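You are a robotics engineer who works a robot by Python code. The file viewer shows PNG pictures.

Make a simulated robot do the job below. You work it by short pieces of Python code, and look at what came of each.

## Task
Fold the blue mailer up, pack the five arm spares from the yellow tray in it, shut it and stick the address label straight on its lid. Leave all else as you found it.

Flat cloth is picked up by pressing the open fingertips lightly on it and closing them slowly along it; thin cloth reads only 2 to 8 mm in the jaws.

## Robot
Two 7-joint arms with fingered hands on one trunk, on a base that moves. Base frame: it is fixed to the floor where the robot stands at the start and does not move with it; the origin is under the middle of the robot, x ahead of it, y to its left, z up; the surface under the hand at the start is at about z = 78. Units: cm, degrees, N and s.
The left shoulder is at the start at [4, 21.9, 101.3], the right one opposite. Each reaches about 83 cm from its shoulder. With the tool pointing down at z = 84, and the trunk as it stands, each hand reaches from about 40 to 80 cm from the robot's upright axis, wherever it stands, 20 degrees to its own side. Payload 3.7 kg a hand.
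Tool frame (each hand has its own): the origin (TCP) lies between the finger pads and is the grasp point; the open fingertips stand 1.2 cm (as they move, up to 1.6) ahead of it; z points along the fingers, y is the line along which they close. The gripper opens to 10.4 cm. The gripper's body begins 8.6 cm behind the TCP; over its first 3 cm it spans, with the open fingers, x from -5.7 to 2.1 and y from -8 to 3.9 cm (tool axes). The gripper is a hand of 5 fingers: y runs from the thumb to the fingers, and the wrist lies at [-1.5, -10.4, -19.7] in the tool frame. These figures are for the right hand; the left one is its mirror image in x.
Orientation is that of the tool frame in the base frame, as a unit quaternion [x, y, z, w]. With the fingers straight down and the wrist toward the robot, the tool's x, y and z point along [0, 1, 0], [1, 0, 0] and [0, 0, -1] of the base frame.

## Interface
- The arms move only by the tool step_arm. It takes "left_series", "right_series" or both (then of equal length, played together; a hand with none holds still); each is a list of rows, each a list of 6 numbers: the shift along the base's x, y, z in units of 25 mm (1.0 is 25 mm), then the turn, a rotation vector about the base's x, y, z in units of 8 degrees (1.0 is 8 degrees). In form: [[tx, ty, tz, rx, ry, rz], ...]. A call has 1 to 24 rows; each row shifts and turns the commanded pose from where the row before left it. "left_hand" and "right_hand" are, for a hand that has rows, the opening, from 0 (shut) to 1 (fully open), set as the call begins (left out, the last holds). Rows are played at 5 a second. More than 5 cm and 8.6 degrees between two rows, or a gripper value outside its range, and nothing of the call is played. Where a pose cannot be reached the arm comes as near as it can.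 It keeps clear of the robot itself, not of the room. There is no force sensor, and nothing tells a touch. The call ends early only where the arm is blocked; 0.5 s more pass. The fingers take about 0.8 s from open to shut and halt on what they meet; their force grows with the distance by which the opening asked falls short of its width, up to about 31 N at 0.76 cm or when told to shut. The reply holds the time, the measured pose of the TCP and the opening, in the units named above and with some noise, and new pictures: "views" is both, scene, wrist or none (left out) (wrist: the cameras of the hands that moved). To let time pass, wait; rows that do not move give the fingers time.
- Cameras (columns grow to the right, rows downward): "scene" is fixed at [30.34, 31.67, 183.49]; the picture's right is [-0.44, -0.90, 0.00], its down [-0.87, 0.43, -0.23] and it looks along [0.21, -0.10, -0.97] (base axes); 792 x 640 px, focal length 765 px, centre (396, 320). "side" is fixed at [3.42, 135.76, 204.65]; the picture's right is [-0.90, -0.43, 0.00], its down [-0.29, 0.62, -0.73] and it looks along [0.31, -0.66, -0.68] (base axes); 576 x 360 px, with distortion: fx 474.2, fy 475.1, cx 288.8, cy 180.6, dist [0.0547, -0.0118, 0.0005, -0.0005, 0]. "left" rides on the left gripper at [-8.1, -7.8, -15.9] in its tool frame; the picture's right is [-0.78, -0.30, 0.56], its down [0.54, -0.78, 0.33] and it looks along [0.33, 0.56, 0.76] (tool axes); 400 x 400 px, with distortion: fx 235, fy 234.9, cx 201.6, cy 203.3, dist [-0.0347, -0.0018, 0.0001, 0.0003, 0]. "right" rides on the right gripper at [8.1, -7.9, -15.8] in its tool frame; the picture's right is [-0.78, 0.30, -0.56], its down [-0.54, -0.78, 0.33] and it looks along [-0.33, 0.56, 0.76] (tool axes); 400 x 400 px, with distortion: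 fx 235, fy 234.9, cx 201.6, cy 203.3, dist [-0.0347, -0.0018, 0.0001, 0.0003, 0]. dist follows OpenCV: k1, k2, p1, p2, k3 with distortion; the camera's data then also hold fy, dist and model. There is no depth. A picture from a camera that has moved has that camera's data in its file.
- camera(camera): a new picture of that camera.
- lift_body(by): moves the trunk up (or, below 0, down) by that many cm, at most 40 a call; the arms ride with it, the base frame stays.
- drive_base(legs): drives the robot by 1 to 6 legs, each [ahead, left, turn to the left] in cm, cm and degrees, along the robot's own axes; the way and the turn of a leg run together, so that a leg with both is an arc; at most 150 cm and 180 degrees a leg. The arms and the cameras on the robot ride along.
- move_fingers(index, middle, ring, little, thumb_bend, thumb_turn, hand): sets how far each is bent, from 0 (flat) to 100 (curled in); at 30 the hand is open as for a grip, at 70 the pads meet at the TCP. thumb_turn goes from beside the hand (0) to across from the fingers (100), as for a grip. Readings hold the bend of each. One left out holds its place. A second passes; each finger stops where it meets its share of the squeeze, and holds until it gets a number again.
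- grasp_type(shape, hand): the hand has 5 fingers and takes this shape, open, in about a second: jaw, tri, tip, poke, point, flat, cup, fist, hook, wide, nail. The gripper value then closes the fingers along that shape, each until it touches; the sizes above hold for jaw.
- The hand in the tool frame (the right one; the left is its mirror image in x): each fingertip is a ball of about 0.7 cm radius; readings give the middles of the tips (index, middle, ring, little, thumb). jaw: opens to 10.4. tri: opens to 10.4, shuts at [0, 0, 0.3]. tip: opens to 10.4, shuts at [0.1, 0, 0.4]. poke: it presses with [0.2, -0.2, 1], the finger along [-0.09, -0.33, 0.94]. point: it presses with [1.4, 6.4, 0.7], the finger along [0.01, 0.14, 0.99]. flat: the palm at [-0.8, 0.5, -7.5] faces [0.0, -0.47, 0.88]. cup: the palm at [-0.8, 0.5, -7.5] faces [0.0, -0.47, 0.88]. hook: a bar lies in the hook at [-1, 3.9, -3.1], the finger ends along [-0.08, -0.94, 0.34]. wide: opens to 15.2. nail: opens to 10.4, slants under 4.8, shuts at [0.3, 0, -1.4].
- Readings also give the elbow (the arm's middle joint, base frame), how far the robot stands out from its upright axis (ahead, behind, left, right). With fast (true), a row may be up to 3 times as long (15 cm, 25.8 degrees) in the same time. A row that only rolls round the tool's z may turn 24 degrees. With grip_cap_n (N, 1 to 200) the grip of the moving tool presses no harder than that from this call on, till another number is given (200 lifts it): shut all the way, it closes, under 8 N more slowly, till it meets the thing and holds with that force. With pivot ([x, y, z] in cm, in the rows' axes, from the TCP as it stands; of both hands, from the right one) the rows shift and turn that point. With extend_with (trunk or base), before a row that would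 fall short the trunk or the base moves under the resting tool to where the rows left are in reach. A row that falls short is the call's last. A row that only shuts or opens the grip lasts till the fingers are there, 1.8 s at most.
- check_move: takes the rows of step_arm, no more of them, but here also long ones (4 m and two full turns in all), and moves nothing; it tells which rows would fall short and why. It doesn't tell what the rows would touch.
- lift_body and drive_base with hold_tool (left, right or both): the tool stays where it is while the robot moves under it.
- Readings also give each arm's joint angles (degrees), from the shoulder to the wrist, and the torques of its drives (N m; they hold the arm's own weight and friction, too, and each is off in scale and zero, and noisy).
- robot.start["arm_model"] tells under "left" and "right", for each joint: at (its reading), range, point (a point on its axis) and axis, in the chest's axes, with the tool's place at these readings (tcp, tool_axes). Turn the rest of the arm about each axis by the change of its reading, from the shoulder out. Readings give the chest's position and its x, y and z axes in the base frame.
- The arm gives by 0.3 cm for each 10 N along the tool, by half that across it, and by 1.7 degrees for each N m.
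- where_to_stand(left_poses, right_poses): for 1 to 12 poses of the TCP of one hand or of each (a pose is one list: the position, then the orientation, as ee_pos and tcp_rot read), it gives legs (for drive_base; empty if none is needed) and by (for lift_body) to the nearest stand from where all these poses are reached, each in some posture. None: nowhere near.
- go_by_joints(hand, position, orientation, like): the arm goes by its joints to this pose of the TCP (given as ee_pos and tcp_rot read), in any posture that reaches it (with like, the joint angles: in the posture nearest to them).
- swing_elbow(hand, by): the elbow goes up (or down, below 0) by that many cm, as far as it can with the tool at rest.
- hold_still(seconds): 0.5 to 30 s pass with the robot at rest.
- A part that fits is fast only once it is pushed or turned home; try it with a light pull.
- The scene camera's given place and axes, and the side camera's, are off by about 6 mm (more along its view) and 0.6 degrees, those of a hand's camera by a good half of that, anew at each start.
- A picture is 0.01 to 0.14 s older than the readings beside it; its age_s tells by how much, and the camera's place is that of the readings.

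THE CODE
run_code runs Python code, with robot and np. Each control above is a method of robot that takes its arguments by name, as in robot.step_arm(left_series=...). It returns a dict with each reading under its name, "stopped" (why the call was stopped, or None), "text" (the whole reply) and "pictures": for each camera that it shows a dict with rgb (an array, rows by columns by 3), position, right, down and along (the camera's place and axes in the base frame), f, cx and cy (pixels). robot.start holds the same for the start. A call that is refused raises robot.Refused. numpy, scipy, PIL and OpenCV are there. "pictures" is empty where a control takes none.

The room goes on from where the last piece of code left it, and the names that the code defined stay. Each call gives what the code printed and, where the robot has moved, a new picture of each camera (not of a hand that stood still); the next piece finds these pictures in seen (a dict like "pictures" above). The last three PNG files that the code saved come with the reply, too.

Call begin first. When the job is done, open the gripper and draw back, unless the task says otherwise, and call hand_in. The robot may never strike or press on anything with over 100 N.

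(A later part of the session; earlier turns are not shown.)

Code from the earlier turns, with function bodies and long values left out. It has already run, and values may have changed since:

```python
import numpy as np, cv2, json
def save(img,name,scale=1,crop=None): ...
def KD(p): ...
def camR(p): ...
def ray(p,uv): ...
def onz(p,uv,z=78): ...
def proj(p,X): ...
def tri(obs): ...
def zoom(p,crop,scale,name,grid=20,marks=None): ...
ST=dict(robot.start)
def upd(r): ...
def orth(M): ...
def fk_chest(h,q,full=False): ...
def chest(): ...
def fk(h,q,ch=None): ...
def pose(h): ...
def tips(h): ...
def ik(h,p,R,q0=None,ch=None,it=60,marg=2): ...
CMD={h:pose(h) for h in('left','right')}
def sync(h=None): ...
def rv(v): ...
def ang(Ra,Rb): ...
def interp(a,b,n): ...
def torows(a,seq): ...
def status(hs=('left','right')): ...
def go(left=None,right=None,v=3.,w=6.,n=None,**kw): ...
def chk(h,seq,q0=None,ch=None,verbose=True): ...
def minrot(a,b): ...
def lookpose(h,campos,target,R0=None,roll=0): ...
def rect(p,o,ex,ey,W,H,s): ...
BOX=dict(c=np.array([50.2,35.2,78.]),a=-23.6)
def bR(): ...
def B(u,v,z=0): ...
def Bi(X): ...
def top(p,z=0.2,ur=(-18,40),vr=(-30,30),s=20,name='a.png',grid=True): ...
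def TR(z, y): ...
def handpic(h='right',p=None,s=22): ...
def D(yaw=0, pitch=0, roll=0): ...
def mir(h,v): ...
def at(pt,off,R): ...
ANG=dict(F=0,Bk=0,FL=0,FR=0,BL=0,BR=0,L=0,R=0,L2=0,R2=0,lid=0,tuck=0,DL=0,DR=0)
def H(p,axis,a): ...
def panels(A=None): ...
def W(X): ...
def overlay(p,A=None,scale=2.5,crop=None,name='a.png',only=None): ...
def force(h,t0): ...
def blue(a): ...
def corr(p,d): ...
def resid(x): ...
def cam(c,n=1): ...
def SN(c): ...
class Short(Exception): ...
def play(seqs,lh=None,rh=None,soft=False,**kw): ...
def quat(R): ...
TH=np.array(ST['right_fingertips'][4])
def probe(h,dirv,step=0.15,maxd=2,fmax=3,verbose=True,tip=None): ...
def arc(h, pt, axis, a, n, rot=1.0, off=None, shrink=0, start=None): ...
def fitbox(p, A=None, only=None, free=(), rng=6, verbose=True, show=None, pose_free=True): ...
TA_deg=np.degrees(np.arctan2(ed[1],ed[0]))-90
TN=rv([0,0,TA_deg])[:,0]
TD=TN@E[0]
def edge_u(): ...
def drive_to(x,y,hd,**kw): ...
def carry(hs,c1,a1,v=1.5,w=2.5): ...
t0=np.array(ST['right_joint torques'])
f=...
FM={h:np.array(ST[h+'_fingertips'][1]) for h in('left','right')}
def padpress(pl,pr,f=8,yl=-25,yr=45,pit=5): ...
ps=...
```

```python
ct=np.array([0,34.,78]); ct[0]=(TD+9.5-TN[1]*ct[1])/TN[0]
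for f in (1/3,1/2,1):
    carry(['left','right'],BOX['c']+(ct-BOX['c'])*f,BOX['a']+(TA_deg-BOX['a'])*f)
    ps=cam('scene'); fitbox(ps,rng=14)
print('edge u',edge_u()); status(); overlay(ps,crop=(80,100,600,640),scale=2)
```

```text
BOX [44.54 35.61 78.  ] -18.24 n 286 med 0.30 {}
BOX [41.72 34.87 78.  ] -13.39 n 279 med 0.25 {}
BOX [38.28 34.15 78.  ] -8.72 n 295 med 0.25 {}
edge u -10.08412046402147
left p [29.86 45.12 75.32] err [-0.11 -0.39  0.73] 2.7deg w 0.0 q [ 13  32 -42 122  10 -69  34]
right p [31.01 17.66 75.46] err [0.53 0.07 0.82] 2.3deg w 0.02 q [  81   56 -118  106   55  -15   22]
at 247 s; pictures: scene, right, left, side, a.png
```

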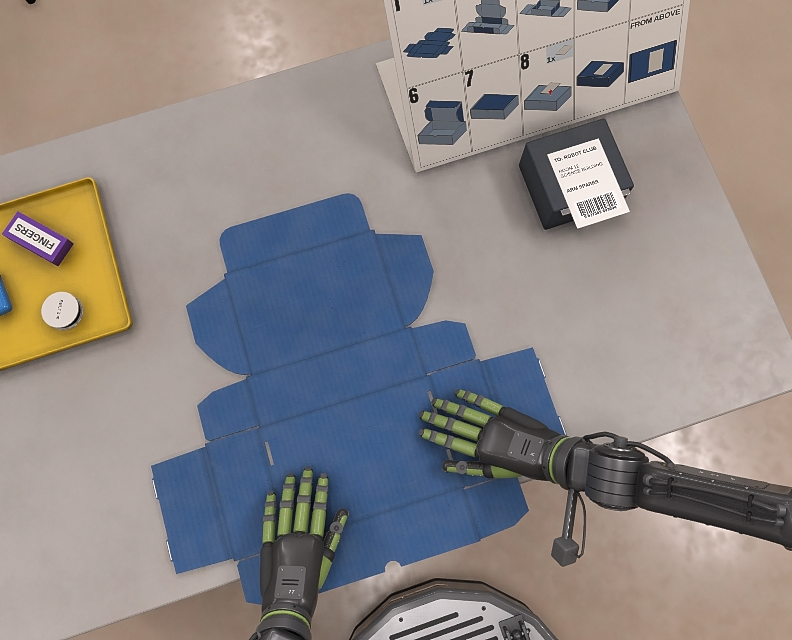

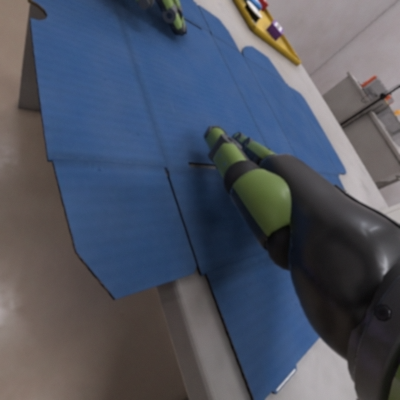

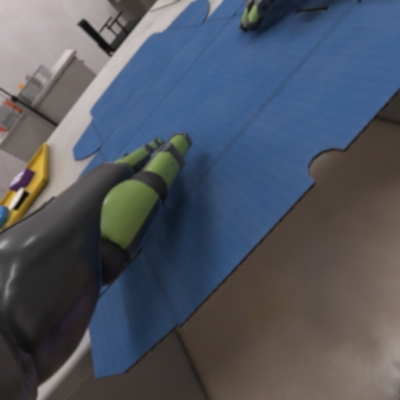

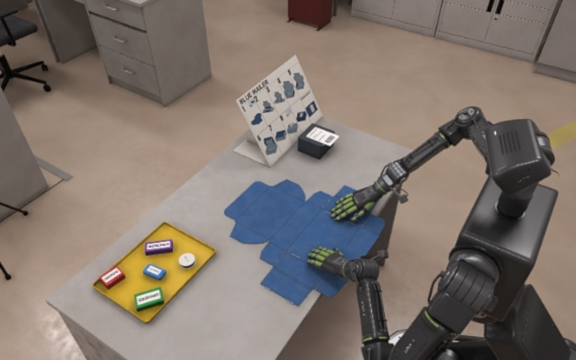

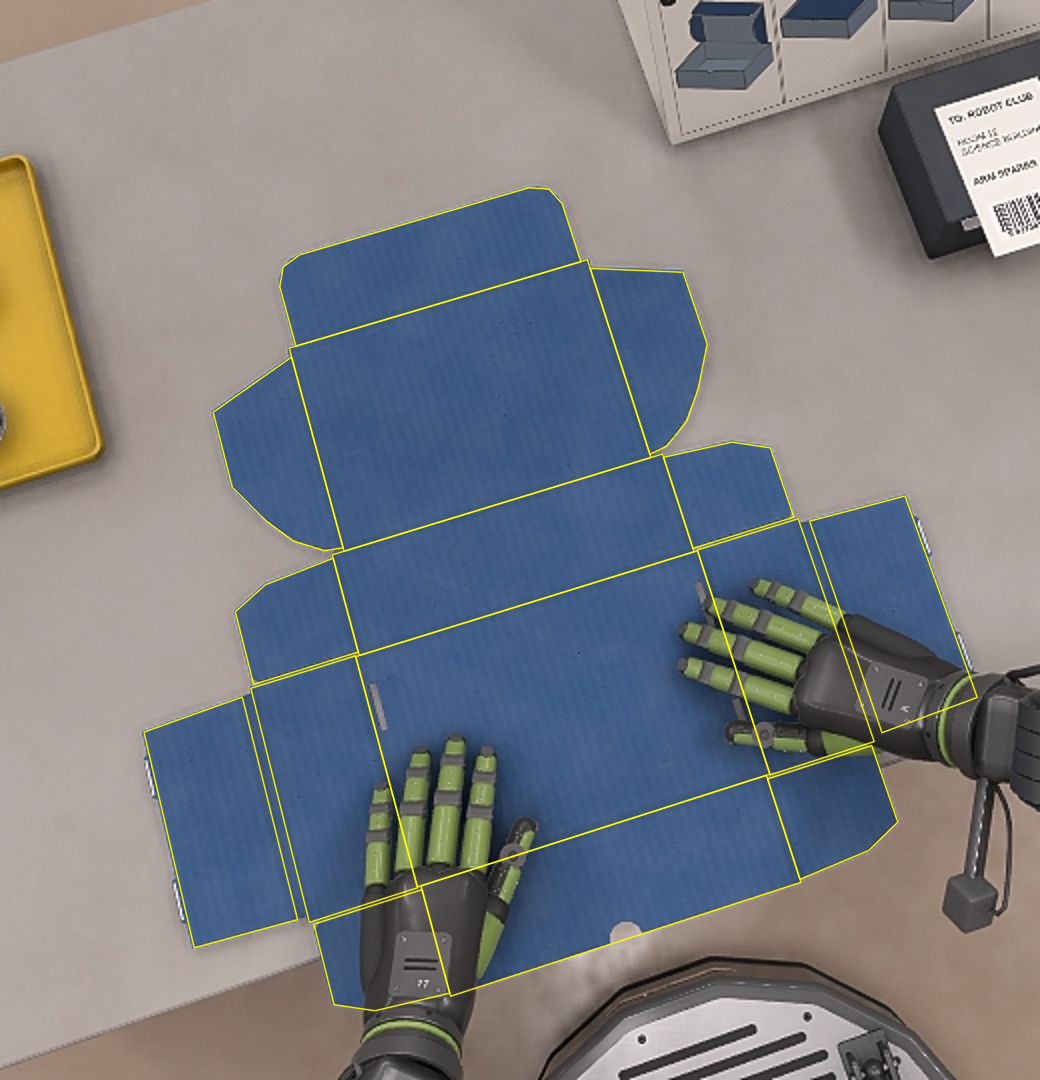

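```python
go(left=(CMD['left'][0]+[0,0,4],None),right=(CMD['right'][0]+[0,0,4],None),n=3)
go(left=(B(-4,22,15),D(-50)),right=(B(-6,-24,15),D(40,10)))
st=B(-55,0); drive_to(st[0],st[1],-7.6)
upd(robot.grasp_type(shape='jaw',hand='left'))
def hookshape(h):
    upd(robot.grasp_type(shape='nail',hand=h)); go(**{h:(None,None),h[0]+'h':0.45},n=4)
    upd(robot.move_fingers(index=95,hand=h)); go(**{h:(None,None)},n=2); print(h,ST[h+'_bend'],ST[h+'_fingertips'])
hookshape('right')
ps=cam('scene'); fitbox(ps)
def press(h,u,v,R,f=10,z0=1.9,off=None,high=6,**kw):
    off=np.zeros(3) if off is None else off
    go(**{h:at(B(u,v,z0+high),off,R)},**kw); go(**{h:at(B(u,v,z0),off,R)},v=2)
    ok=probe(h,[0,0,-1],0.2,2.2,f,verbose=False); print('press',h,ok,Bi(pose(h)[0]),Bi(CMD[h][0]))
press('left',-2,5,D(-88),f=10,lh=1)
Rr=D(25,25)
s=interp(CMD['right'],at(B(-18,-4,4),TH,Rr),8)+[at(B(-18,-4,-1.2),TH,Rr)]
print(robot.check_move(right_series=torows(CMD['right'],s))['text'])
go(right=at(B(-18,-4,6),TH,Rr)); go(right=at(B(-18,-4,-1.4),TH,Rr),v=2); status()
```

```text
stand [-15.96, 42.02, -7.2] None
right [95.0, 93.0, 95.0, 96.0, 39.0, 100.0] [[0.48, -1.25, -4.91], [-0.87, -0.42, -4.69], [-2.52, -0.79, -5.55], [-3.63, -0.82, -6.18], [0.12, -3.12, -1.44]]
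BOX [38.09 34.1  78.  ] -8.62 n 287 med 0.27 {}
press left True [-1.75  4.78  1.35] [-2.   5.   0.9]
every row is in reach
right fingertips at the last pose, as now bent (base frame): [[19.9, 33.3, 80.5], [21.0, 32.1, 80.7], [20.8, 30.4, 81.3], [20.9, 29.2, 81.9], [19.7, 32.8, 76.5]]
left p [37.06 39.12 79.35] err [ 0.2  -0.22  0.45] 1.2deg w 9.56 q [ 52  16 -46  69  76 -78 -57]
right p [23.07 33.63 76.26] err [ 0.   -0.15 -0.25] 0.2deg w 2.45 q [  59   38 -111  124  -20  -68   97]
at 273 s; pictures: scene, right, left, side
```

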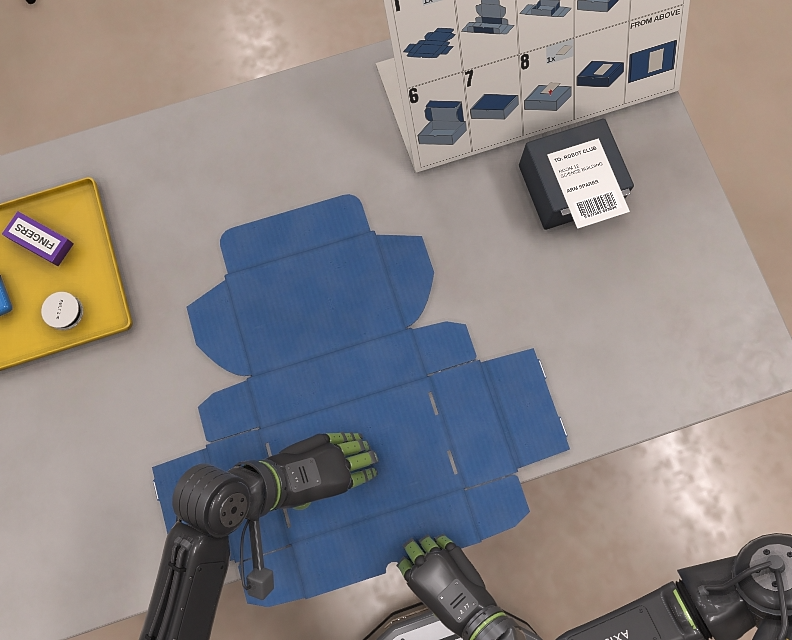

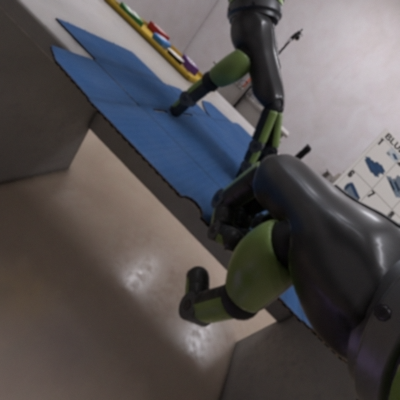

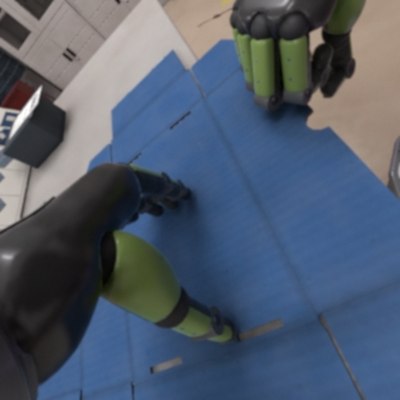

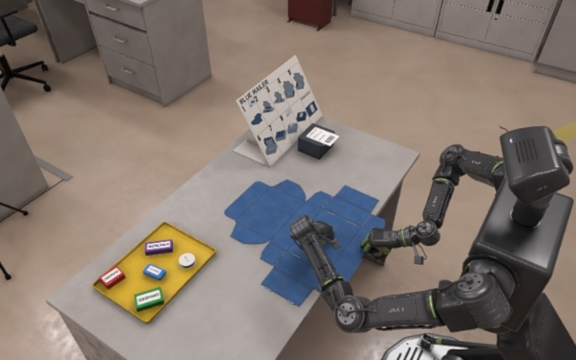

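```python
def fw(th,r=6.0,d=0.85,v=-8.5):
    t=np.radians(th); return B(-7.95-r*np.cos(t)-d*np.sin(t),v,0.2+r*np.sin(t)-d*np.cos(t))
go(right=at(fw(-8,9),TH,D(25,25))); go(right=at(fw(-8),TH,D(25,25)),v=1.2)
t0=np.array(ST['right_joint torques'])
for th in (0,10,20,30,45,60):
    go(right=at(fw(th),TH,D(25-th/6,25)),v=0.7); print(th,Bi(tips('right')[4])-Bi(fw(th)),force('right',t0)@bR(),ST['right_bend'])
status()
ps=cam('scene'); ANG['F']=60; overlay(ps,crop=(120,330,600,640),scale=2.4)
```

```text
0 [ 0.1  -0.03 -0.34] [0.59 0.47 0.1 ] [95.0, 93.0, 95.0, 96.0, 39.0, 100.0]
10 [ 0.05 -0.01 -0.53] [-1.01 -2.68 -0.2 ] [95.0, 93.0, 95.0, 96.0, 39.0, 100.0]
20 [-0.01 -0.28 -0.68] [ 0.58 -0.61 -2.95] [95.0, 93.0, 95.0, 96.0, 38.0, 100.0]
30 [-0.16 -0.16 -0.57] [-2.68 -2.88 -2.33] [95.0, 93.0, 95.0, 96.0, 38.0, 100.0]
45 [-0.13 -0.2  -0.69] [-4.1  -3.61 -3.51] [95.0, 93.0, 95.0, 96.0, 38.0, 100.0]
60 [-0.12 -0.17 -0.73] [-5.84 -5.41 -2.51] [95.0, 93.0, 95.0, 96.0, 38.0, 100.0]
left p [37.18 38.92 79.59] err [ 0.32 -0.42  0.69] 1.3deg w 9.34 q [ 52  17 -46  70  76 -78 -56]
right p [28.68 27.57 82.44] err [-0.07 -0.21 -0.44] 0.3deg w 2.65 q [  70   44 -106  126   -6  -70   96]
at 285 s; pictures: scene, right, side, a.png
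```

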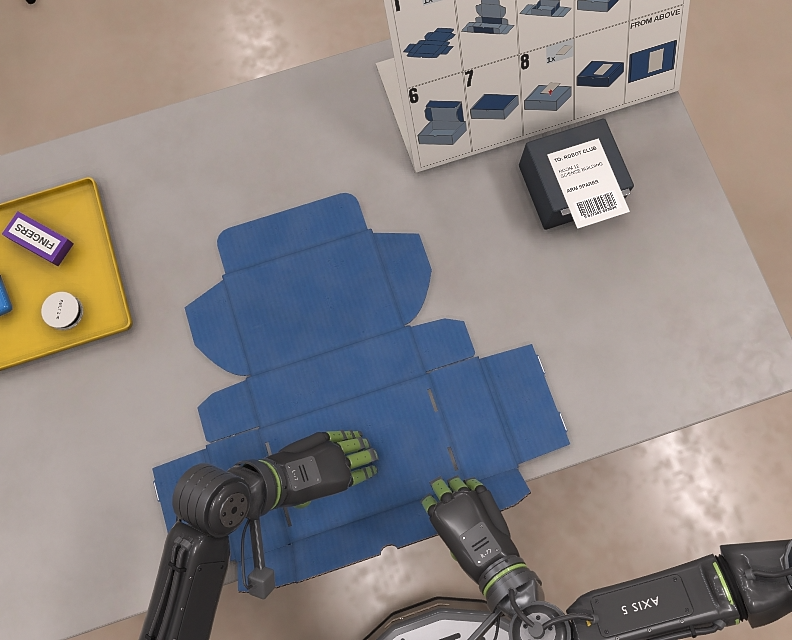

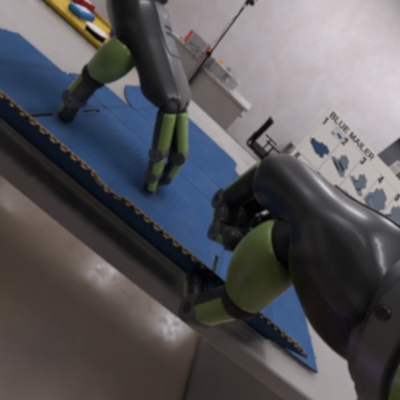

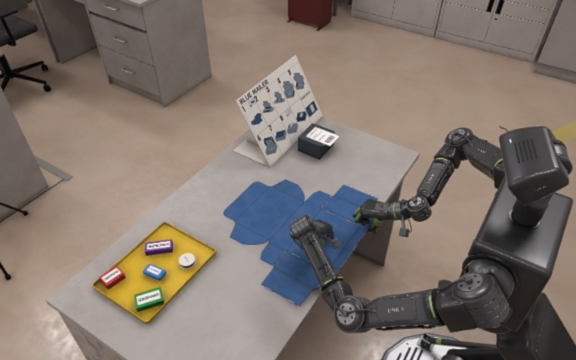

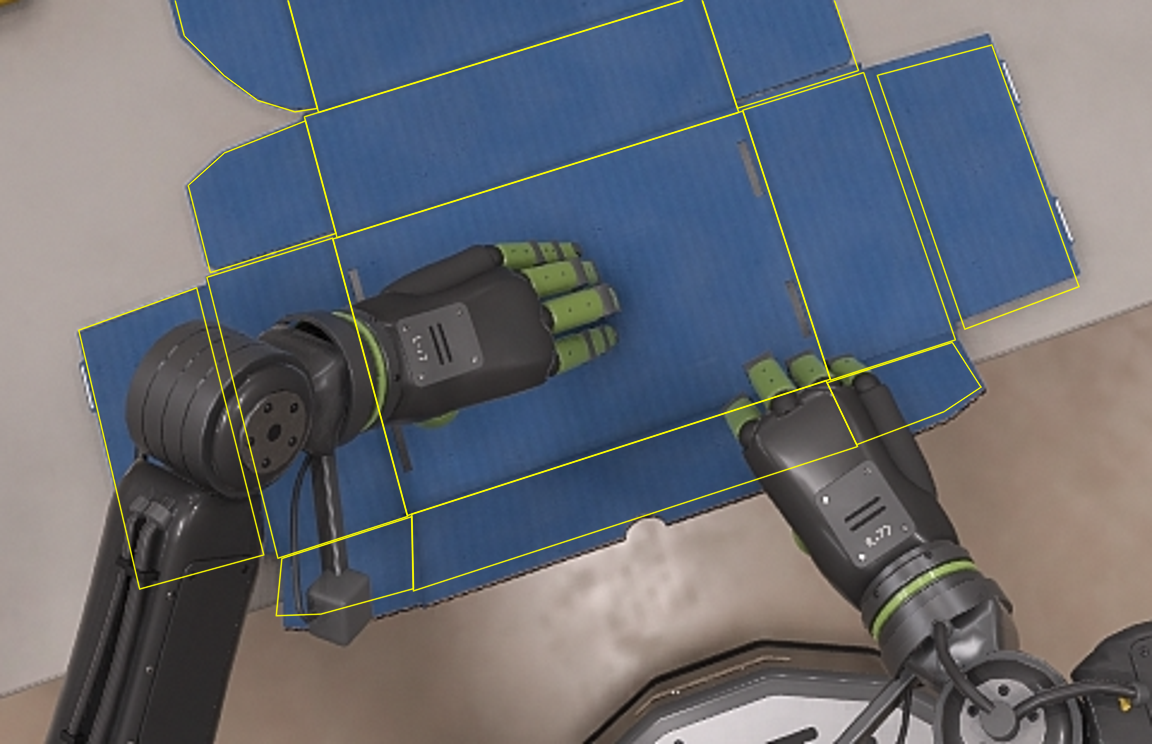

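```python
pr=cam('right'); Bsave=dict(BOX)
print('loaded',fitbox(ps,A=dict(F=50),free=('F',),rng=6))
for th in (40,20,5): go(right=at(fw(th),TH,D(25-th/6,25)),v=1.2)
go(right=at(fw(0,11),TH,D(25,25)),v=1.5); go(right=at(B(-21,-9,5),TH,D(25,25)),v=2)
ps=cam('scene',2); o=fitbox(ps,A=dict(F=25),free=('F',),rng=6); ANG.update(o)
a=overlay(ps,crop=(120,330,600,640),scale=2.4); overlay(cam('right'),name='b.png',scale=2.2)
```

```text
BOX [38.34 33.93 78.  ] -7.80 n 254 med 0.27 {'F': 48.2}
loaded {'F': 48.2}
BOX [38.3  34.02 78.  ] -8.02 n 279 med 0.26 {'F': 16.9}
at 294 s; pictures: scene, right, left, side, a.png, b.png
```

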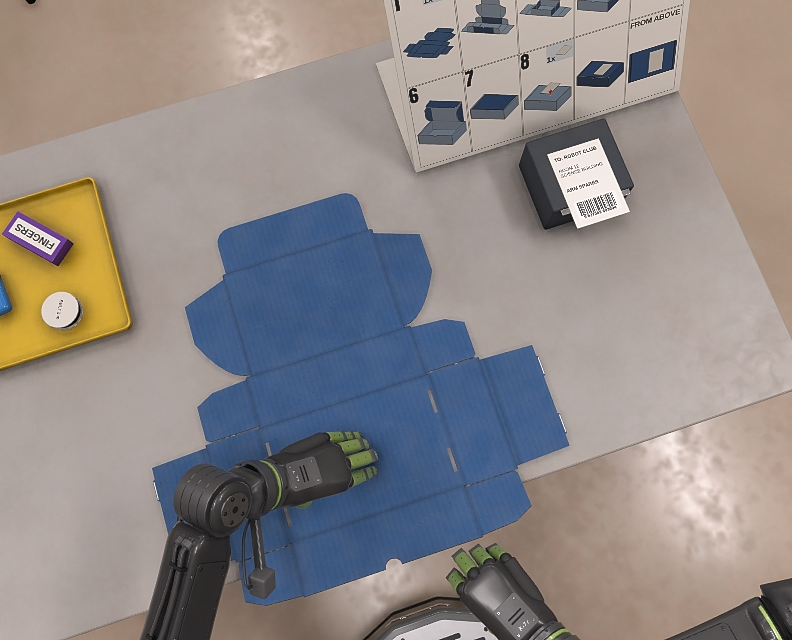

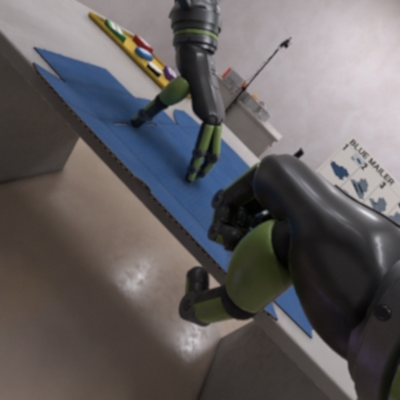

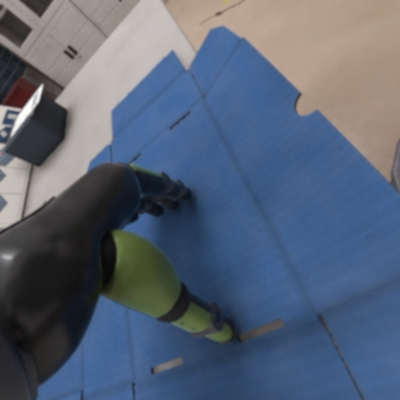

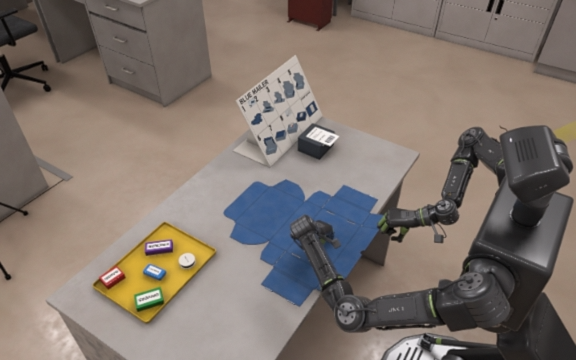

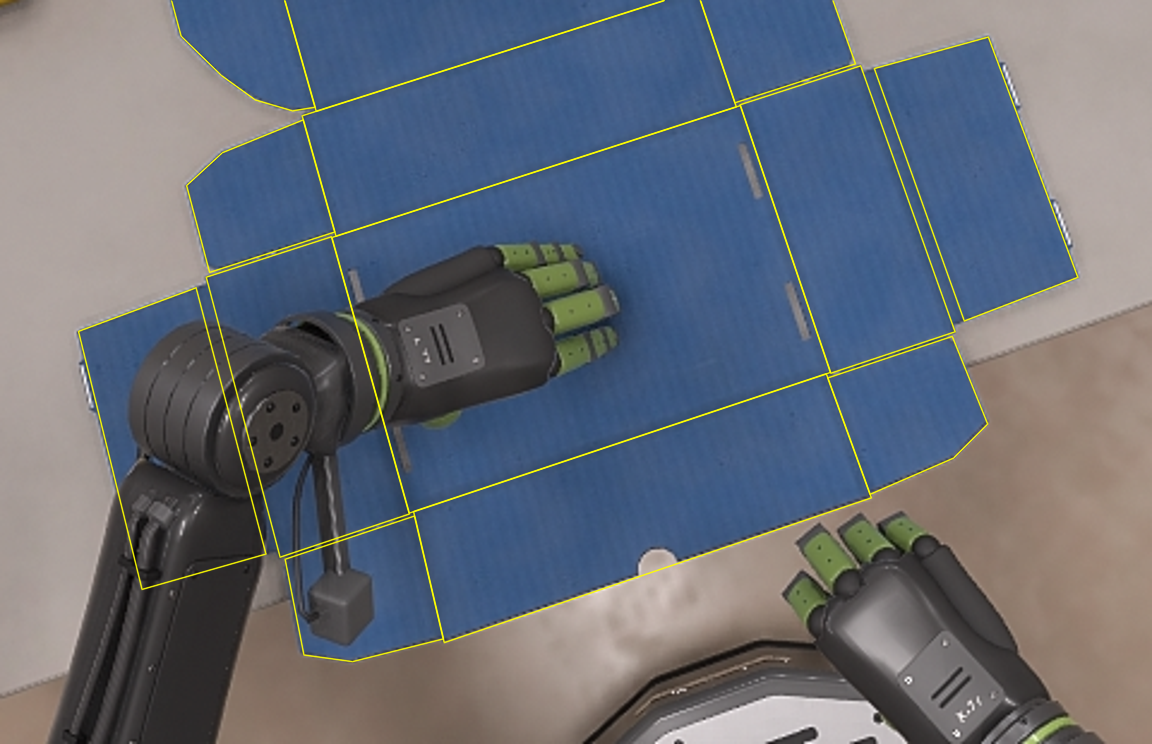

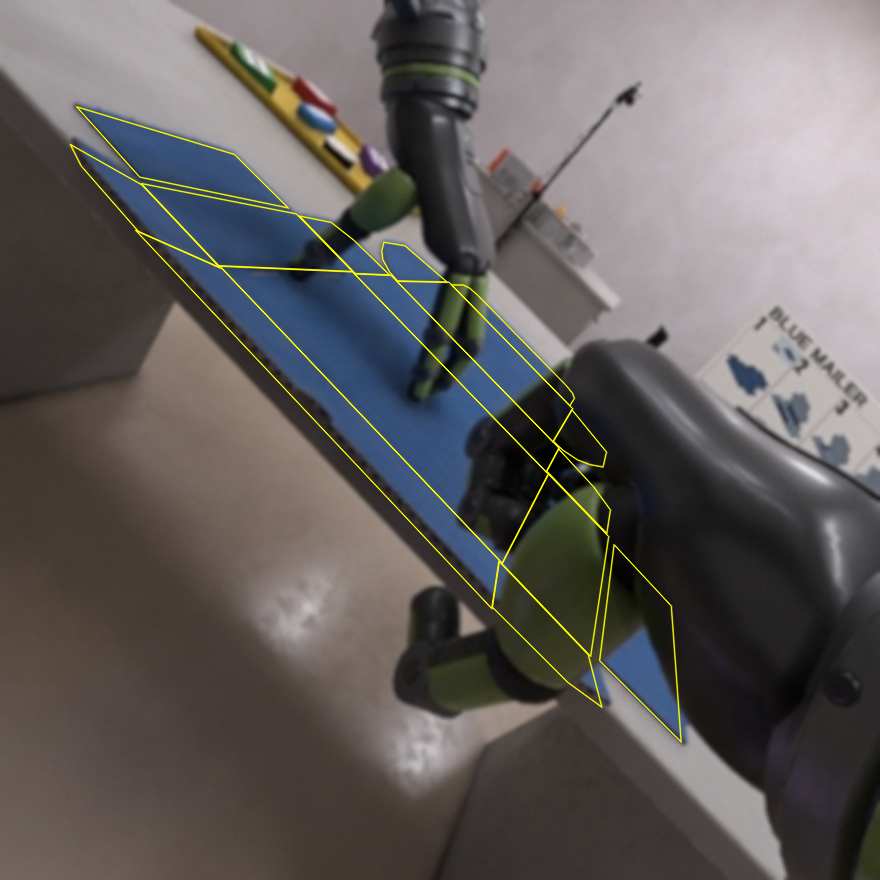

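```python
go(left=(CMD['left'][0]+[0,0,1.5],None),n=2)
press('left',-1,3.5,D(-88),f=14,high=0.5)
ps=cam('scene'); fitbox(ps,free=('F',))
def Rf(th): return D(np.interp(th,[0,100],[25,8]),np.interp(th,[30,110],[25,45]))
go(right=at(fw(5,11,v=-5),TH,Rf(0))); go(right=at(fw(5,6,v=-5),TH,Rf(0)),v=1.2)
play({'right':[at(fw(th,v=-5),TH,Rf(th)) for th in np.arange(10,101,5)]})
status(); print(Bi(tips('right')[4]),Bi(fw(100,v=-5)))
ps=cam('scene'); o=fitbox(ps,A=dict(F=90),free=('F',),rng=8); ANG.update(o)
a=overlay(ps,crop=(120,330,600,640),scale=2.4)
```

```text
press left True [-0.96  3.46  1.34] [-1.   3.5  0.3]
BOX [38.3  34.03 78.  ] -8.03 n 282 med 0.27 {'F': 17.0}
left p [37.94 37.35 79.2 ] err [ 0.14 -0.27  0.9 ] 1.2deg w 9.15 q [ 53  13 -46  64  74 -77 -57]
right p [33.23 29.95 85.4 ] err [-0.07 -0.16  0.17] 0.4deg w 2.6 q [  63   35 -104  118  -26  -80  102]
[-7.83 -4.99  6.24] [-7.75 -5.    6.26]
BOX [38.41 33.91 78.  ] -7.45 n 335 med 0.26 {'F': 89.8}
at 311 s; pictures: scene, right, left, side, a.png
```

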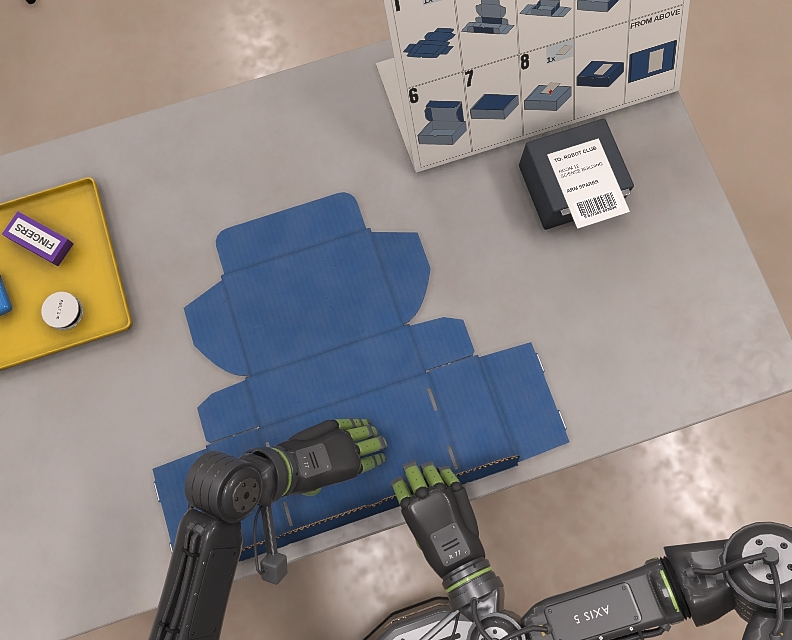

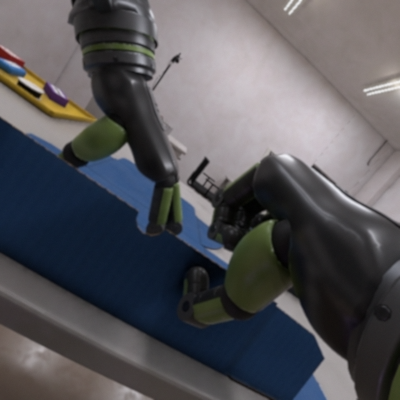

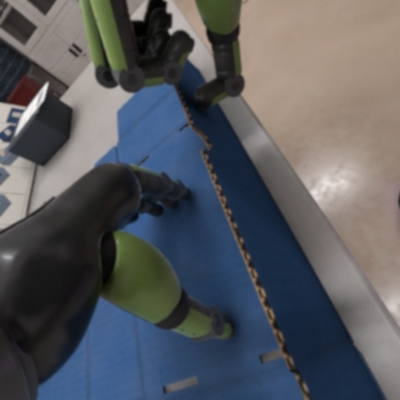

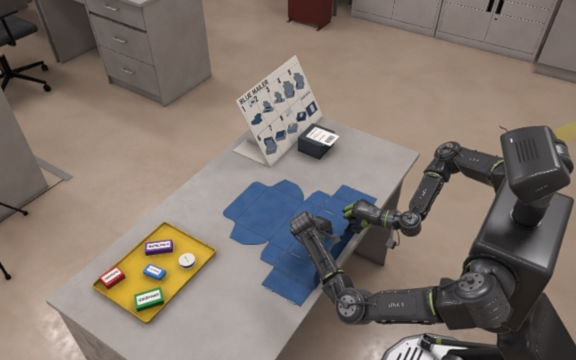

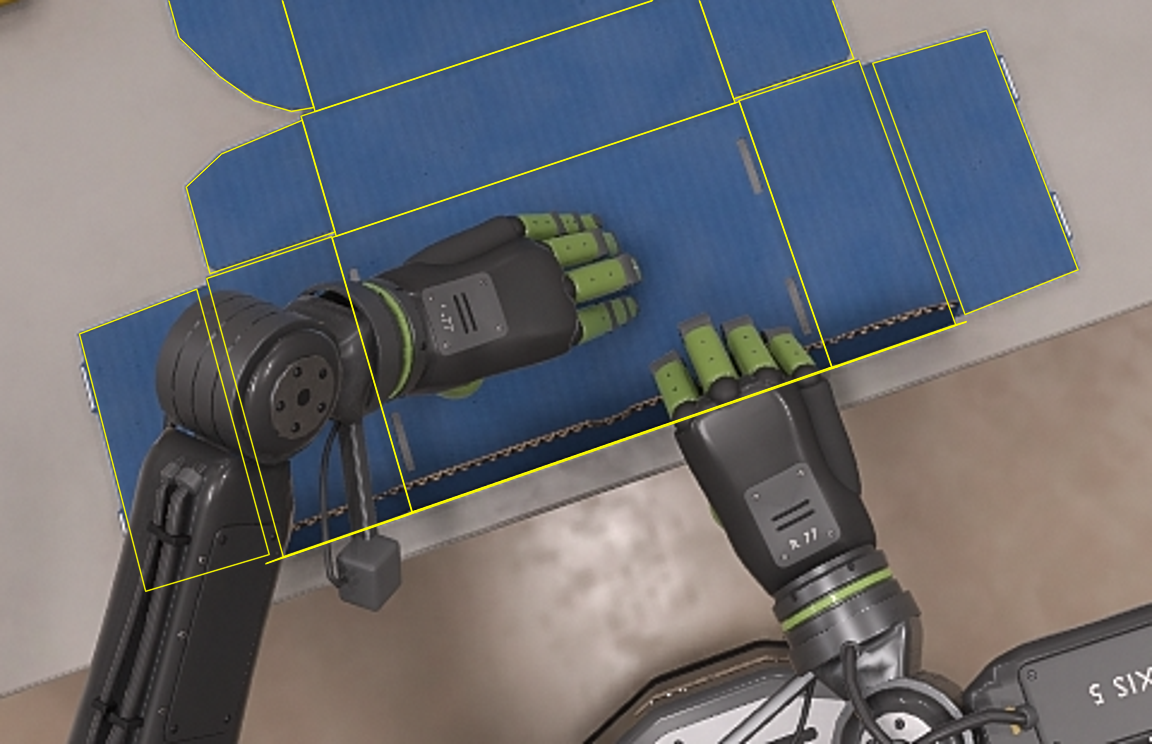

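```python
play({'right':[at(fw(th,v=-5),TH,Rf(th)) for th in np.arange(104,123,3)]}); go(right=(None,None),n=3)
status(); pa=cam('scene')
play({'right':[at(fw(th,v=-5),TH,Rf(110)) for th in np.arange(115,64,-10)]})
go(right=(CMD['right'][0]+bR()@[-1,-10,5],None))
ps=cam('scene',2); fitbox(ps,A=dict(F=90),only=('lid','tuck','DL','DR','BL','BR','R2','L2'))
def topedge(p,hinge_u,sgn,vs,L=7.25):
    # the cut edge of a wall shows tan: find it and give the wall's angle
    a=p['rgb'].astype(np.float32); tan=cv2.GaussianBlur(a[...,0],(0,0),0.7)
    from scipy.ndimage import map_coordinates as mc
    ths=np.arange(40,160,0.5); sc=[]
    for th in ths:
        t=np.radians(th); uv=proj(p,[B(hinge_u+sgn*L*np.cos(t),v,0.2+L*np.sin(t)) for v in vs]); sc.append(np.std(mc(a[...,0],[uv[:,1],uv[:,0]],order=1)))
    return ths[np.argmax(sc)]
print(topedge(pa,-7.95,-1,np.arange(2,9,0.1)),topedge(ps,-7.95,-1,np.arange(2,9,0.1)))
ANG['F']=90
a=overlay(pa,dict(F=122),crop=(180,400,580,600),scale=3,name=None); b=overlay(ps,crop=(180,400,580,600),scale=3,name=None,only=('R2',)); save(np.vstack([a,b]),'a.png')
```

```text
left p [37.89 37.28 79.28] err [ 0.09 -0.34  0.98] 1.3deg w 9.16 q [ 53  13 -46  64  74 -77 -57]
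right p [35.6  29.51 84.84] err [-0.04 -0.14 -0.02] 0.2deg w 2.55 q [  64   34 -104  113  -28  -77  105]
BOX [38.44 33.9  78.  ] -7.43 n 214 med 0.27 {}
51.5 88.0
at 321 s; pictures: scene, right, side, a.png
```

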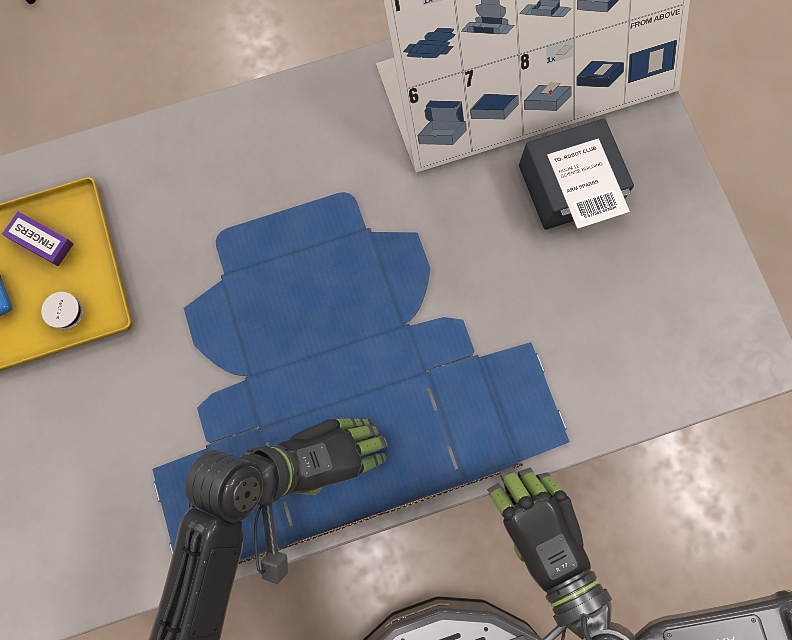

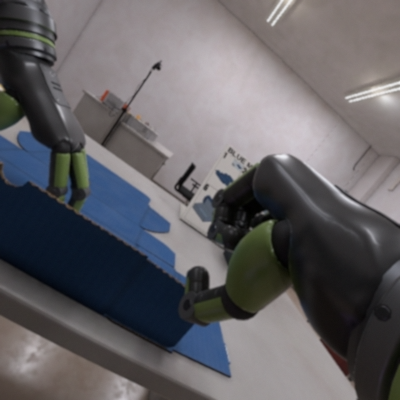

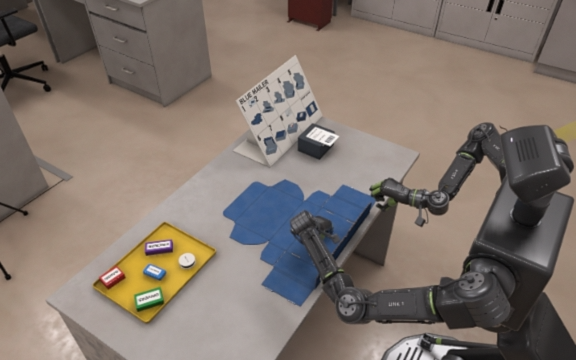

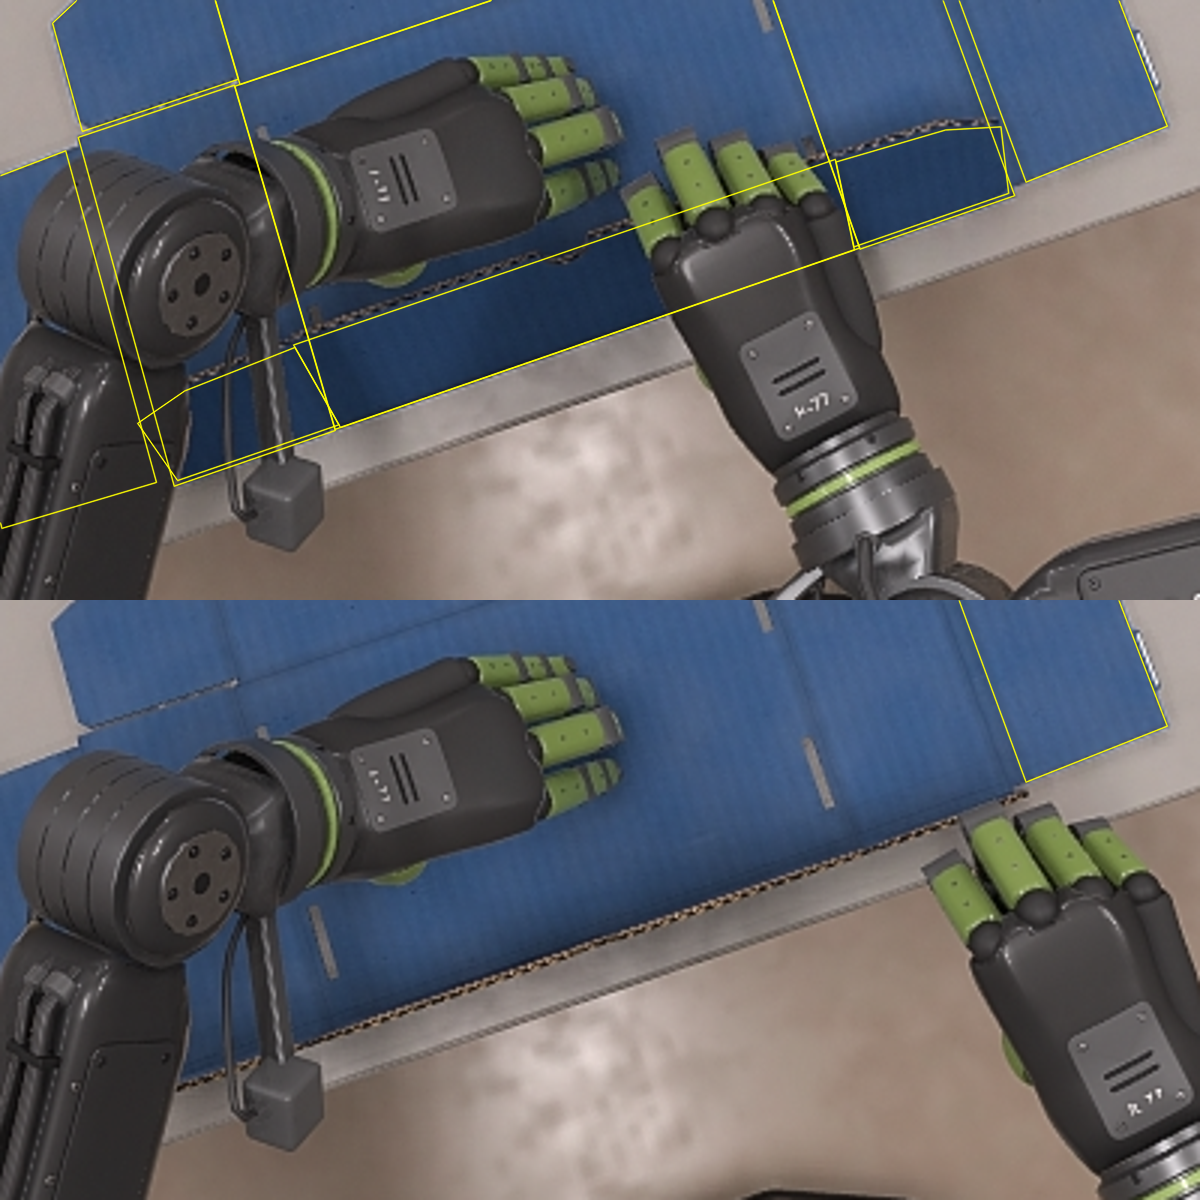

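```python
MCP=np.array([(0.8,2.9,-8.3),(-1.1,3.0,-8.4),(-2.8,2.4,-8.5),(-4.3,1.2,-8.8)])
def chain(b,t,Ls,bend_dir):
    d=t-b; L=np.linalg.norm(d); e=d/L; n=bend_dir-e*(bend_dir@e); n/=np.linalg.norm(n)
    def pts(a):
        th=np.array([0,-a,-1.75*a]); return np.cumsum(np.c_[np.cos(th),np.sin(th)]*np.array(Ls)[:,None],0)
    aa=np.linspace(0,1.9,60); a=aa[np.argmin([abs(np.linalg.norm(pts(x)[-1])-L) for x in aa])]
    q=pts(a); ph=-np.arctan2(q[-1,1],q[-1,0]); q=q@np.array([[np.cos(ph),np.sin(ph)],[-np.sin(ph),np.cos(ph)]]); q*=L/q[-1,0]
    return [b]+[b+e*x+n*y for x,y in q]
def handmodel(h,ft=None):
    ft=mir(h,ST[h+'_fingertips'] if ft is None else ft); S=[]
    def seg(a,b,r,tag,st=0.8):
        a=np.array(a,float);b=np.array(b,float); k=max(1,int(np.linalg.norm(b-a)/st))
        for f in np.linspace(0,1,k+1): S.append((a+(b-a)*f,r,tag))
    for i,n in enumerate(('index','middle','ring','little')):
        e=ft[i]-MCP[i]; c=chain(MCP[i],ft[i],np.array([4.8,2.6,1.8])*(1,1.06,1.03,0.94)[i],np.cross(e,[1,0,0]))
        seg(c[0],c[1],0.9,n+'1'); seg(c[1],c[2],0.8,n+'2'); seg(c[2],c[3],0.72,n+'3')
    cm=np.array([0.3,-2.4,-9.7]); e=ft[4]-cm; c=chain(cm,ft[4],[4.8,3.4,2.1],np.array([0.5,-1,0.2]))
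    seg(c[0],c[1],1.45,'thumb1'); seg(c[1],c[2],0.9,'thumb2'); seg(c[2],c[3],0.75,'thumb3')
    for x,m in zip((0.6,-1.1,-2.7,-4.1),MCP): seg((x*0.7-0.4,-4.6,-11.6),m+[0,-0.8,-0.6],1.55,'palm',1.2)
    seg((-1.5,-6.6,-14.6),(-1.5,-7.6,-16),3.3,'flange'); S.append((np.array([-1.5,-10.4,-19.7]),5.3,'wrist'))
    seg((1,-8,-16.5),(7.5,-8.4,-16.6),0.9,'camarm'); S.append((np.array([8.5,-8.5,-16.7]),2.3,'camera'))
    return mir(h,np.array([s[0] for s in S])),np.array([s[1] for s in S]),np.array([s[2] for s in S])
def world_model(h,ps_=None,ft=None,q=None,hm=None,ch=None):
    p,R=ps_ or pose(h); X,r,tag=hm or handmodel(h,ft); X=p+X@R.T
    if q is not None:
        pts=fk(h,q,ch)[2]; fa=np.array([pts[5]+(pts[3]-pts[5])*f for f in np.linspace(.15,1,8)]); ua=np.array([pts[3]+(pts[1]-pts[3])*f for f in np.linspace(.15,.8,5)])
        X=np.r_[X,fa,ua]; r=np.r_[r,[4.3]*7,5.8,[5.3]*5]; tag=np.r_[tag,['forearm']*7,['elbow'],['upper']*5]
    return X,r,tag
def polydist(X,poly):
    n=np.cross(poly[1]-poly[0],poly[-1]-poly[0]); n/=np.linalg.norm(n); c=poly.mean(0)
    inside=np.ones(len(X),bool); de=np.full(len(X),1e9)
    for a,b in zip(poly,np.roll(poly,-1,0)):
        e=b-a; m=np.cross(n,e); m*=np.sign(m@(c-a)); inside&=((X-a)@m)>=0
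        t=np.clip((X-a)@e/(e@e),0,1); de=np.minimum(de,np.linalg.norm(X-a-t[:,None]*e,axis=1))
    return np.where(inside,np.abs((X-poly[0])@n),de)
def clear(model,A=None,thr=1.0,Mx=None,skip=()):
    X,r,tag=model; Xb=Bi(X); out={}
    for n,(M,poly) in panels(A).items():
        if n in skip: continue
        if Mx is not None: poly=poly@Mx[:3,:3].T+Mx[:3,3]
        d=polydist(Xb,poly)-r-0.15
        for t in set(tag[d<thr]): out[n+':'+str(t)]=round(float(d[tag==t].min()),1)
    d=X[:,2]-78.05-r; d[X@TN<TD-r]=99
    for t in set(tag[d<thr]): out['table:'+str(t)]=round(float(d[tag==t].min()),1)
    return dict(sorted(out.items(),key=lambda kv:kv[1]))
def mutual(a,b):
    d=np.linalg.norm(a[0][:,None]-b[0][None],axis=2)-a[1][:,None]-b[1][None]; i,j=np.unravel_index(d.argmin(),d.shape); return round(float(d[i,j]),1),str(a[2][i]),str(b[2][j])
def drawmodel(p,models,scale=2,crop=None,A=None,box=False):
    crop=crop or (0,0,p['rgb'].shape[1],p['rgb'].shape[0]); a=overlay(p,A,scale,crop,None,None if box else ('none',))
    for X,r,tag in models:
        z=(X-p['position'])@camR(p)[2]; ok=z>4
        for uv,rr in zip((proj(p,X[ok])-crop[:2]+.5)*scale,r[ok]*p['f']*scale/z[ok]):
            if np.abs(uv).max()<3000: cv2.circle(a,(int(uv[0]),int(uv[1])),int(rr),(255,0,0),1)
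    return a
ms=[world_model(h,q=ST[h+'_joint angles']) for h in('left','right')]
save(drawmodel(ps,ms,2.2,(100,380,700,640)),'a.png')
save(np.hstack([drawmodel(cam('right'),[world_model('left')],1.8),drawmodel(cam('right'),[world_model('right')],1.8)]),'b.png')
print(clear(ms[0]),mutual(*ms))
```

```text
{'base:middle3': 0.0, 'base:thumb3': 0.0, 'base:index3': 0.2, 'table:middle3': 0.2, 'table:thumb3': 0.2, 'table:index3': 0.4, 'base:ring3': 0.5, 'table:ring3': 0.7} (15.9, 'palm', 'index1')
at 323 s; pictures: a.png, b.png
```

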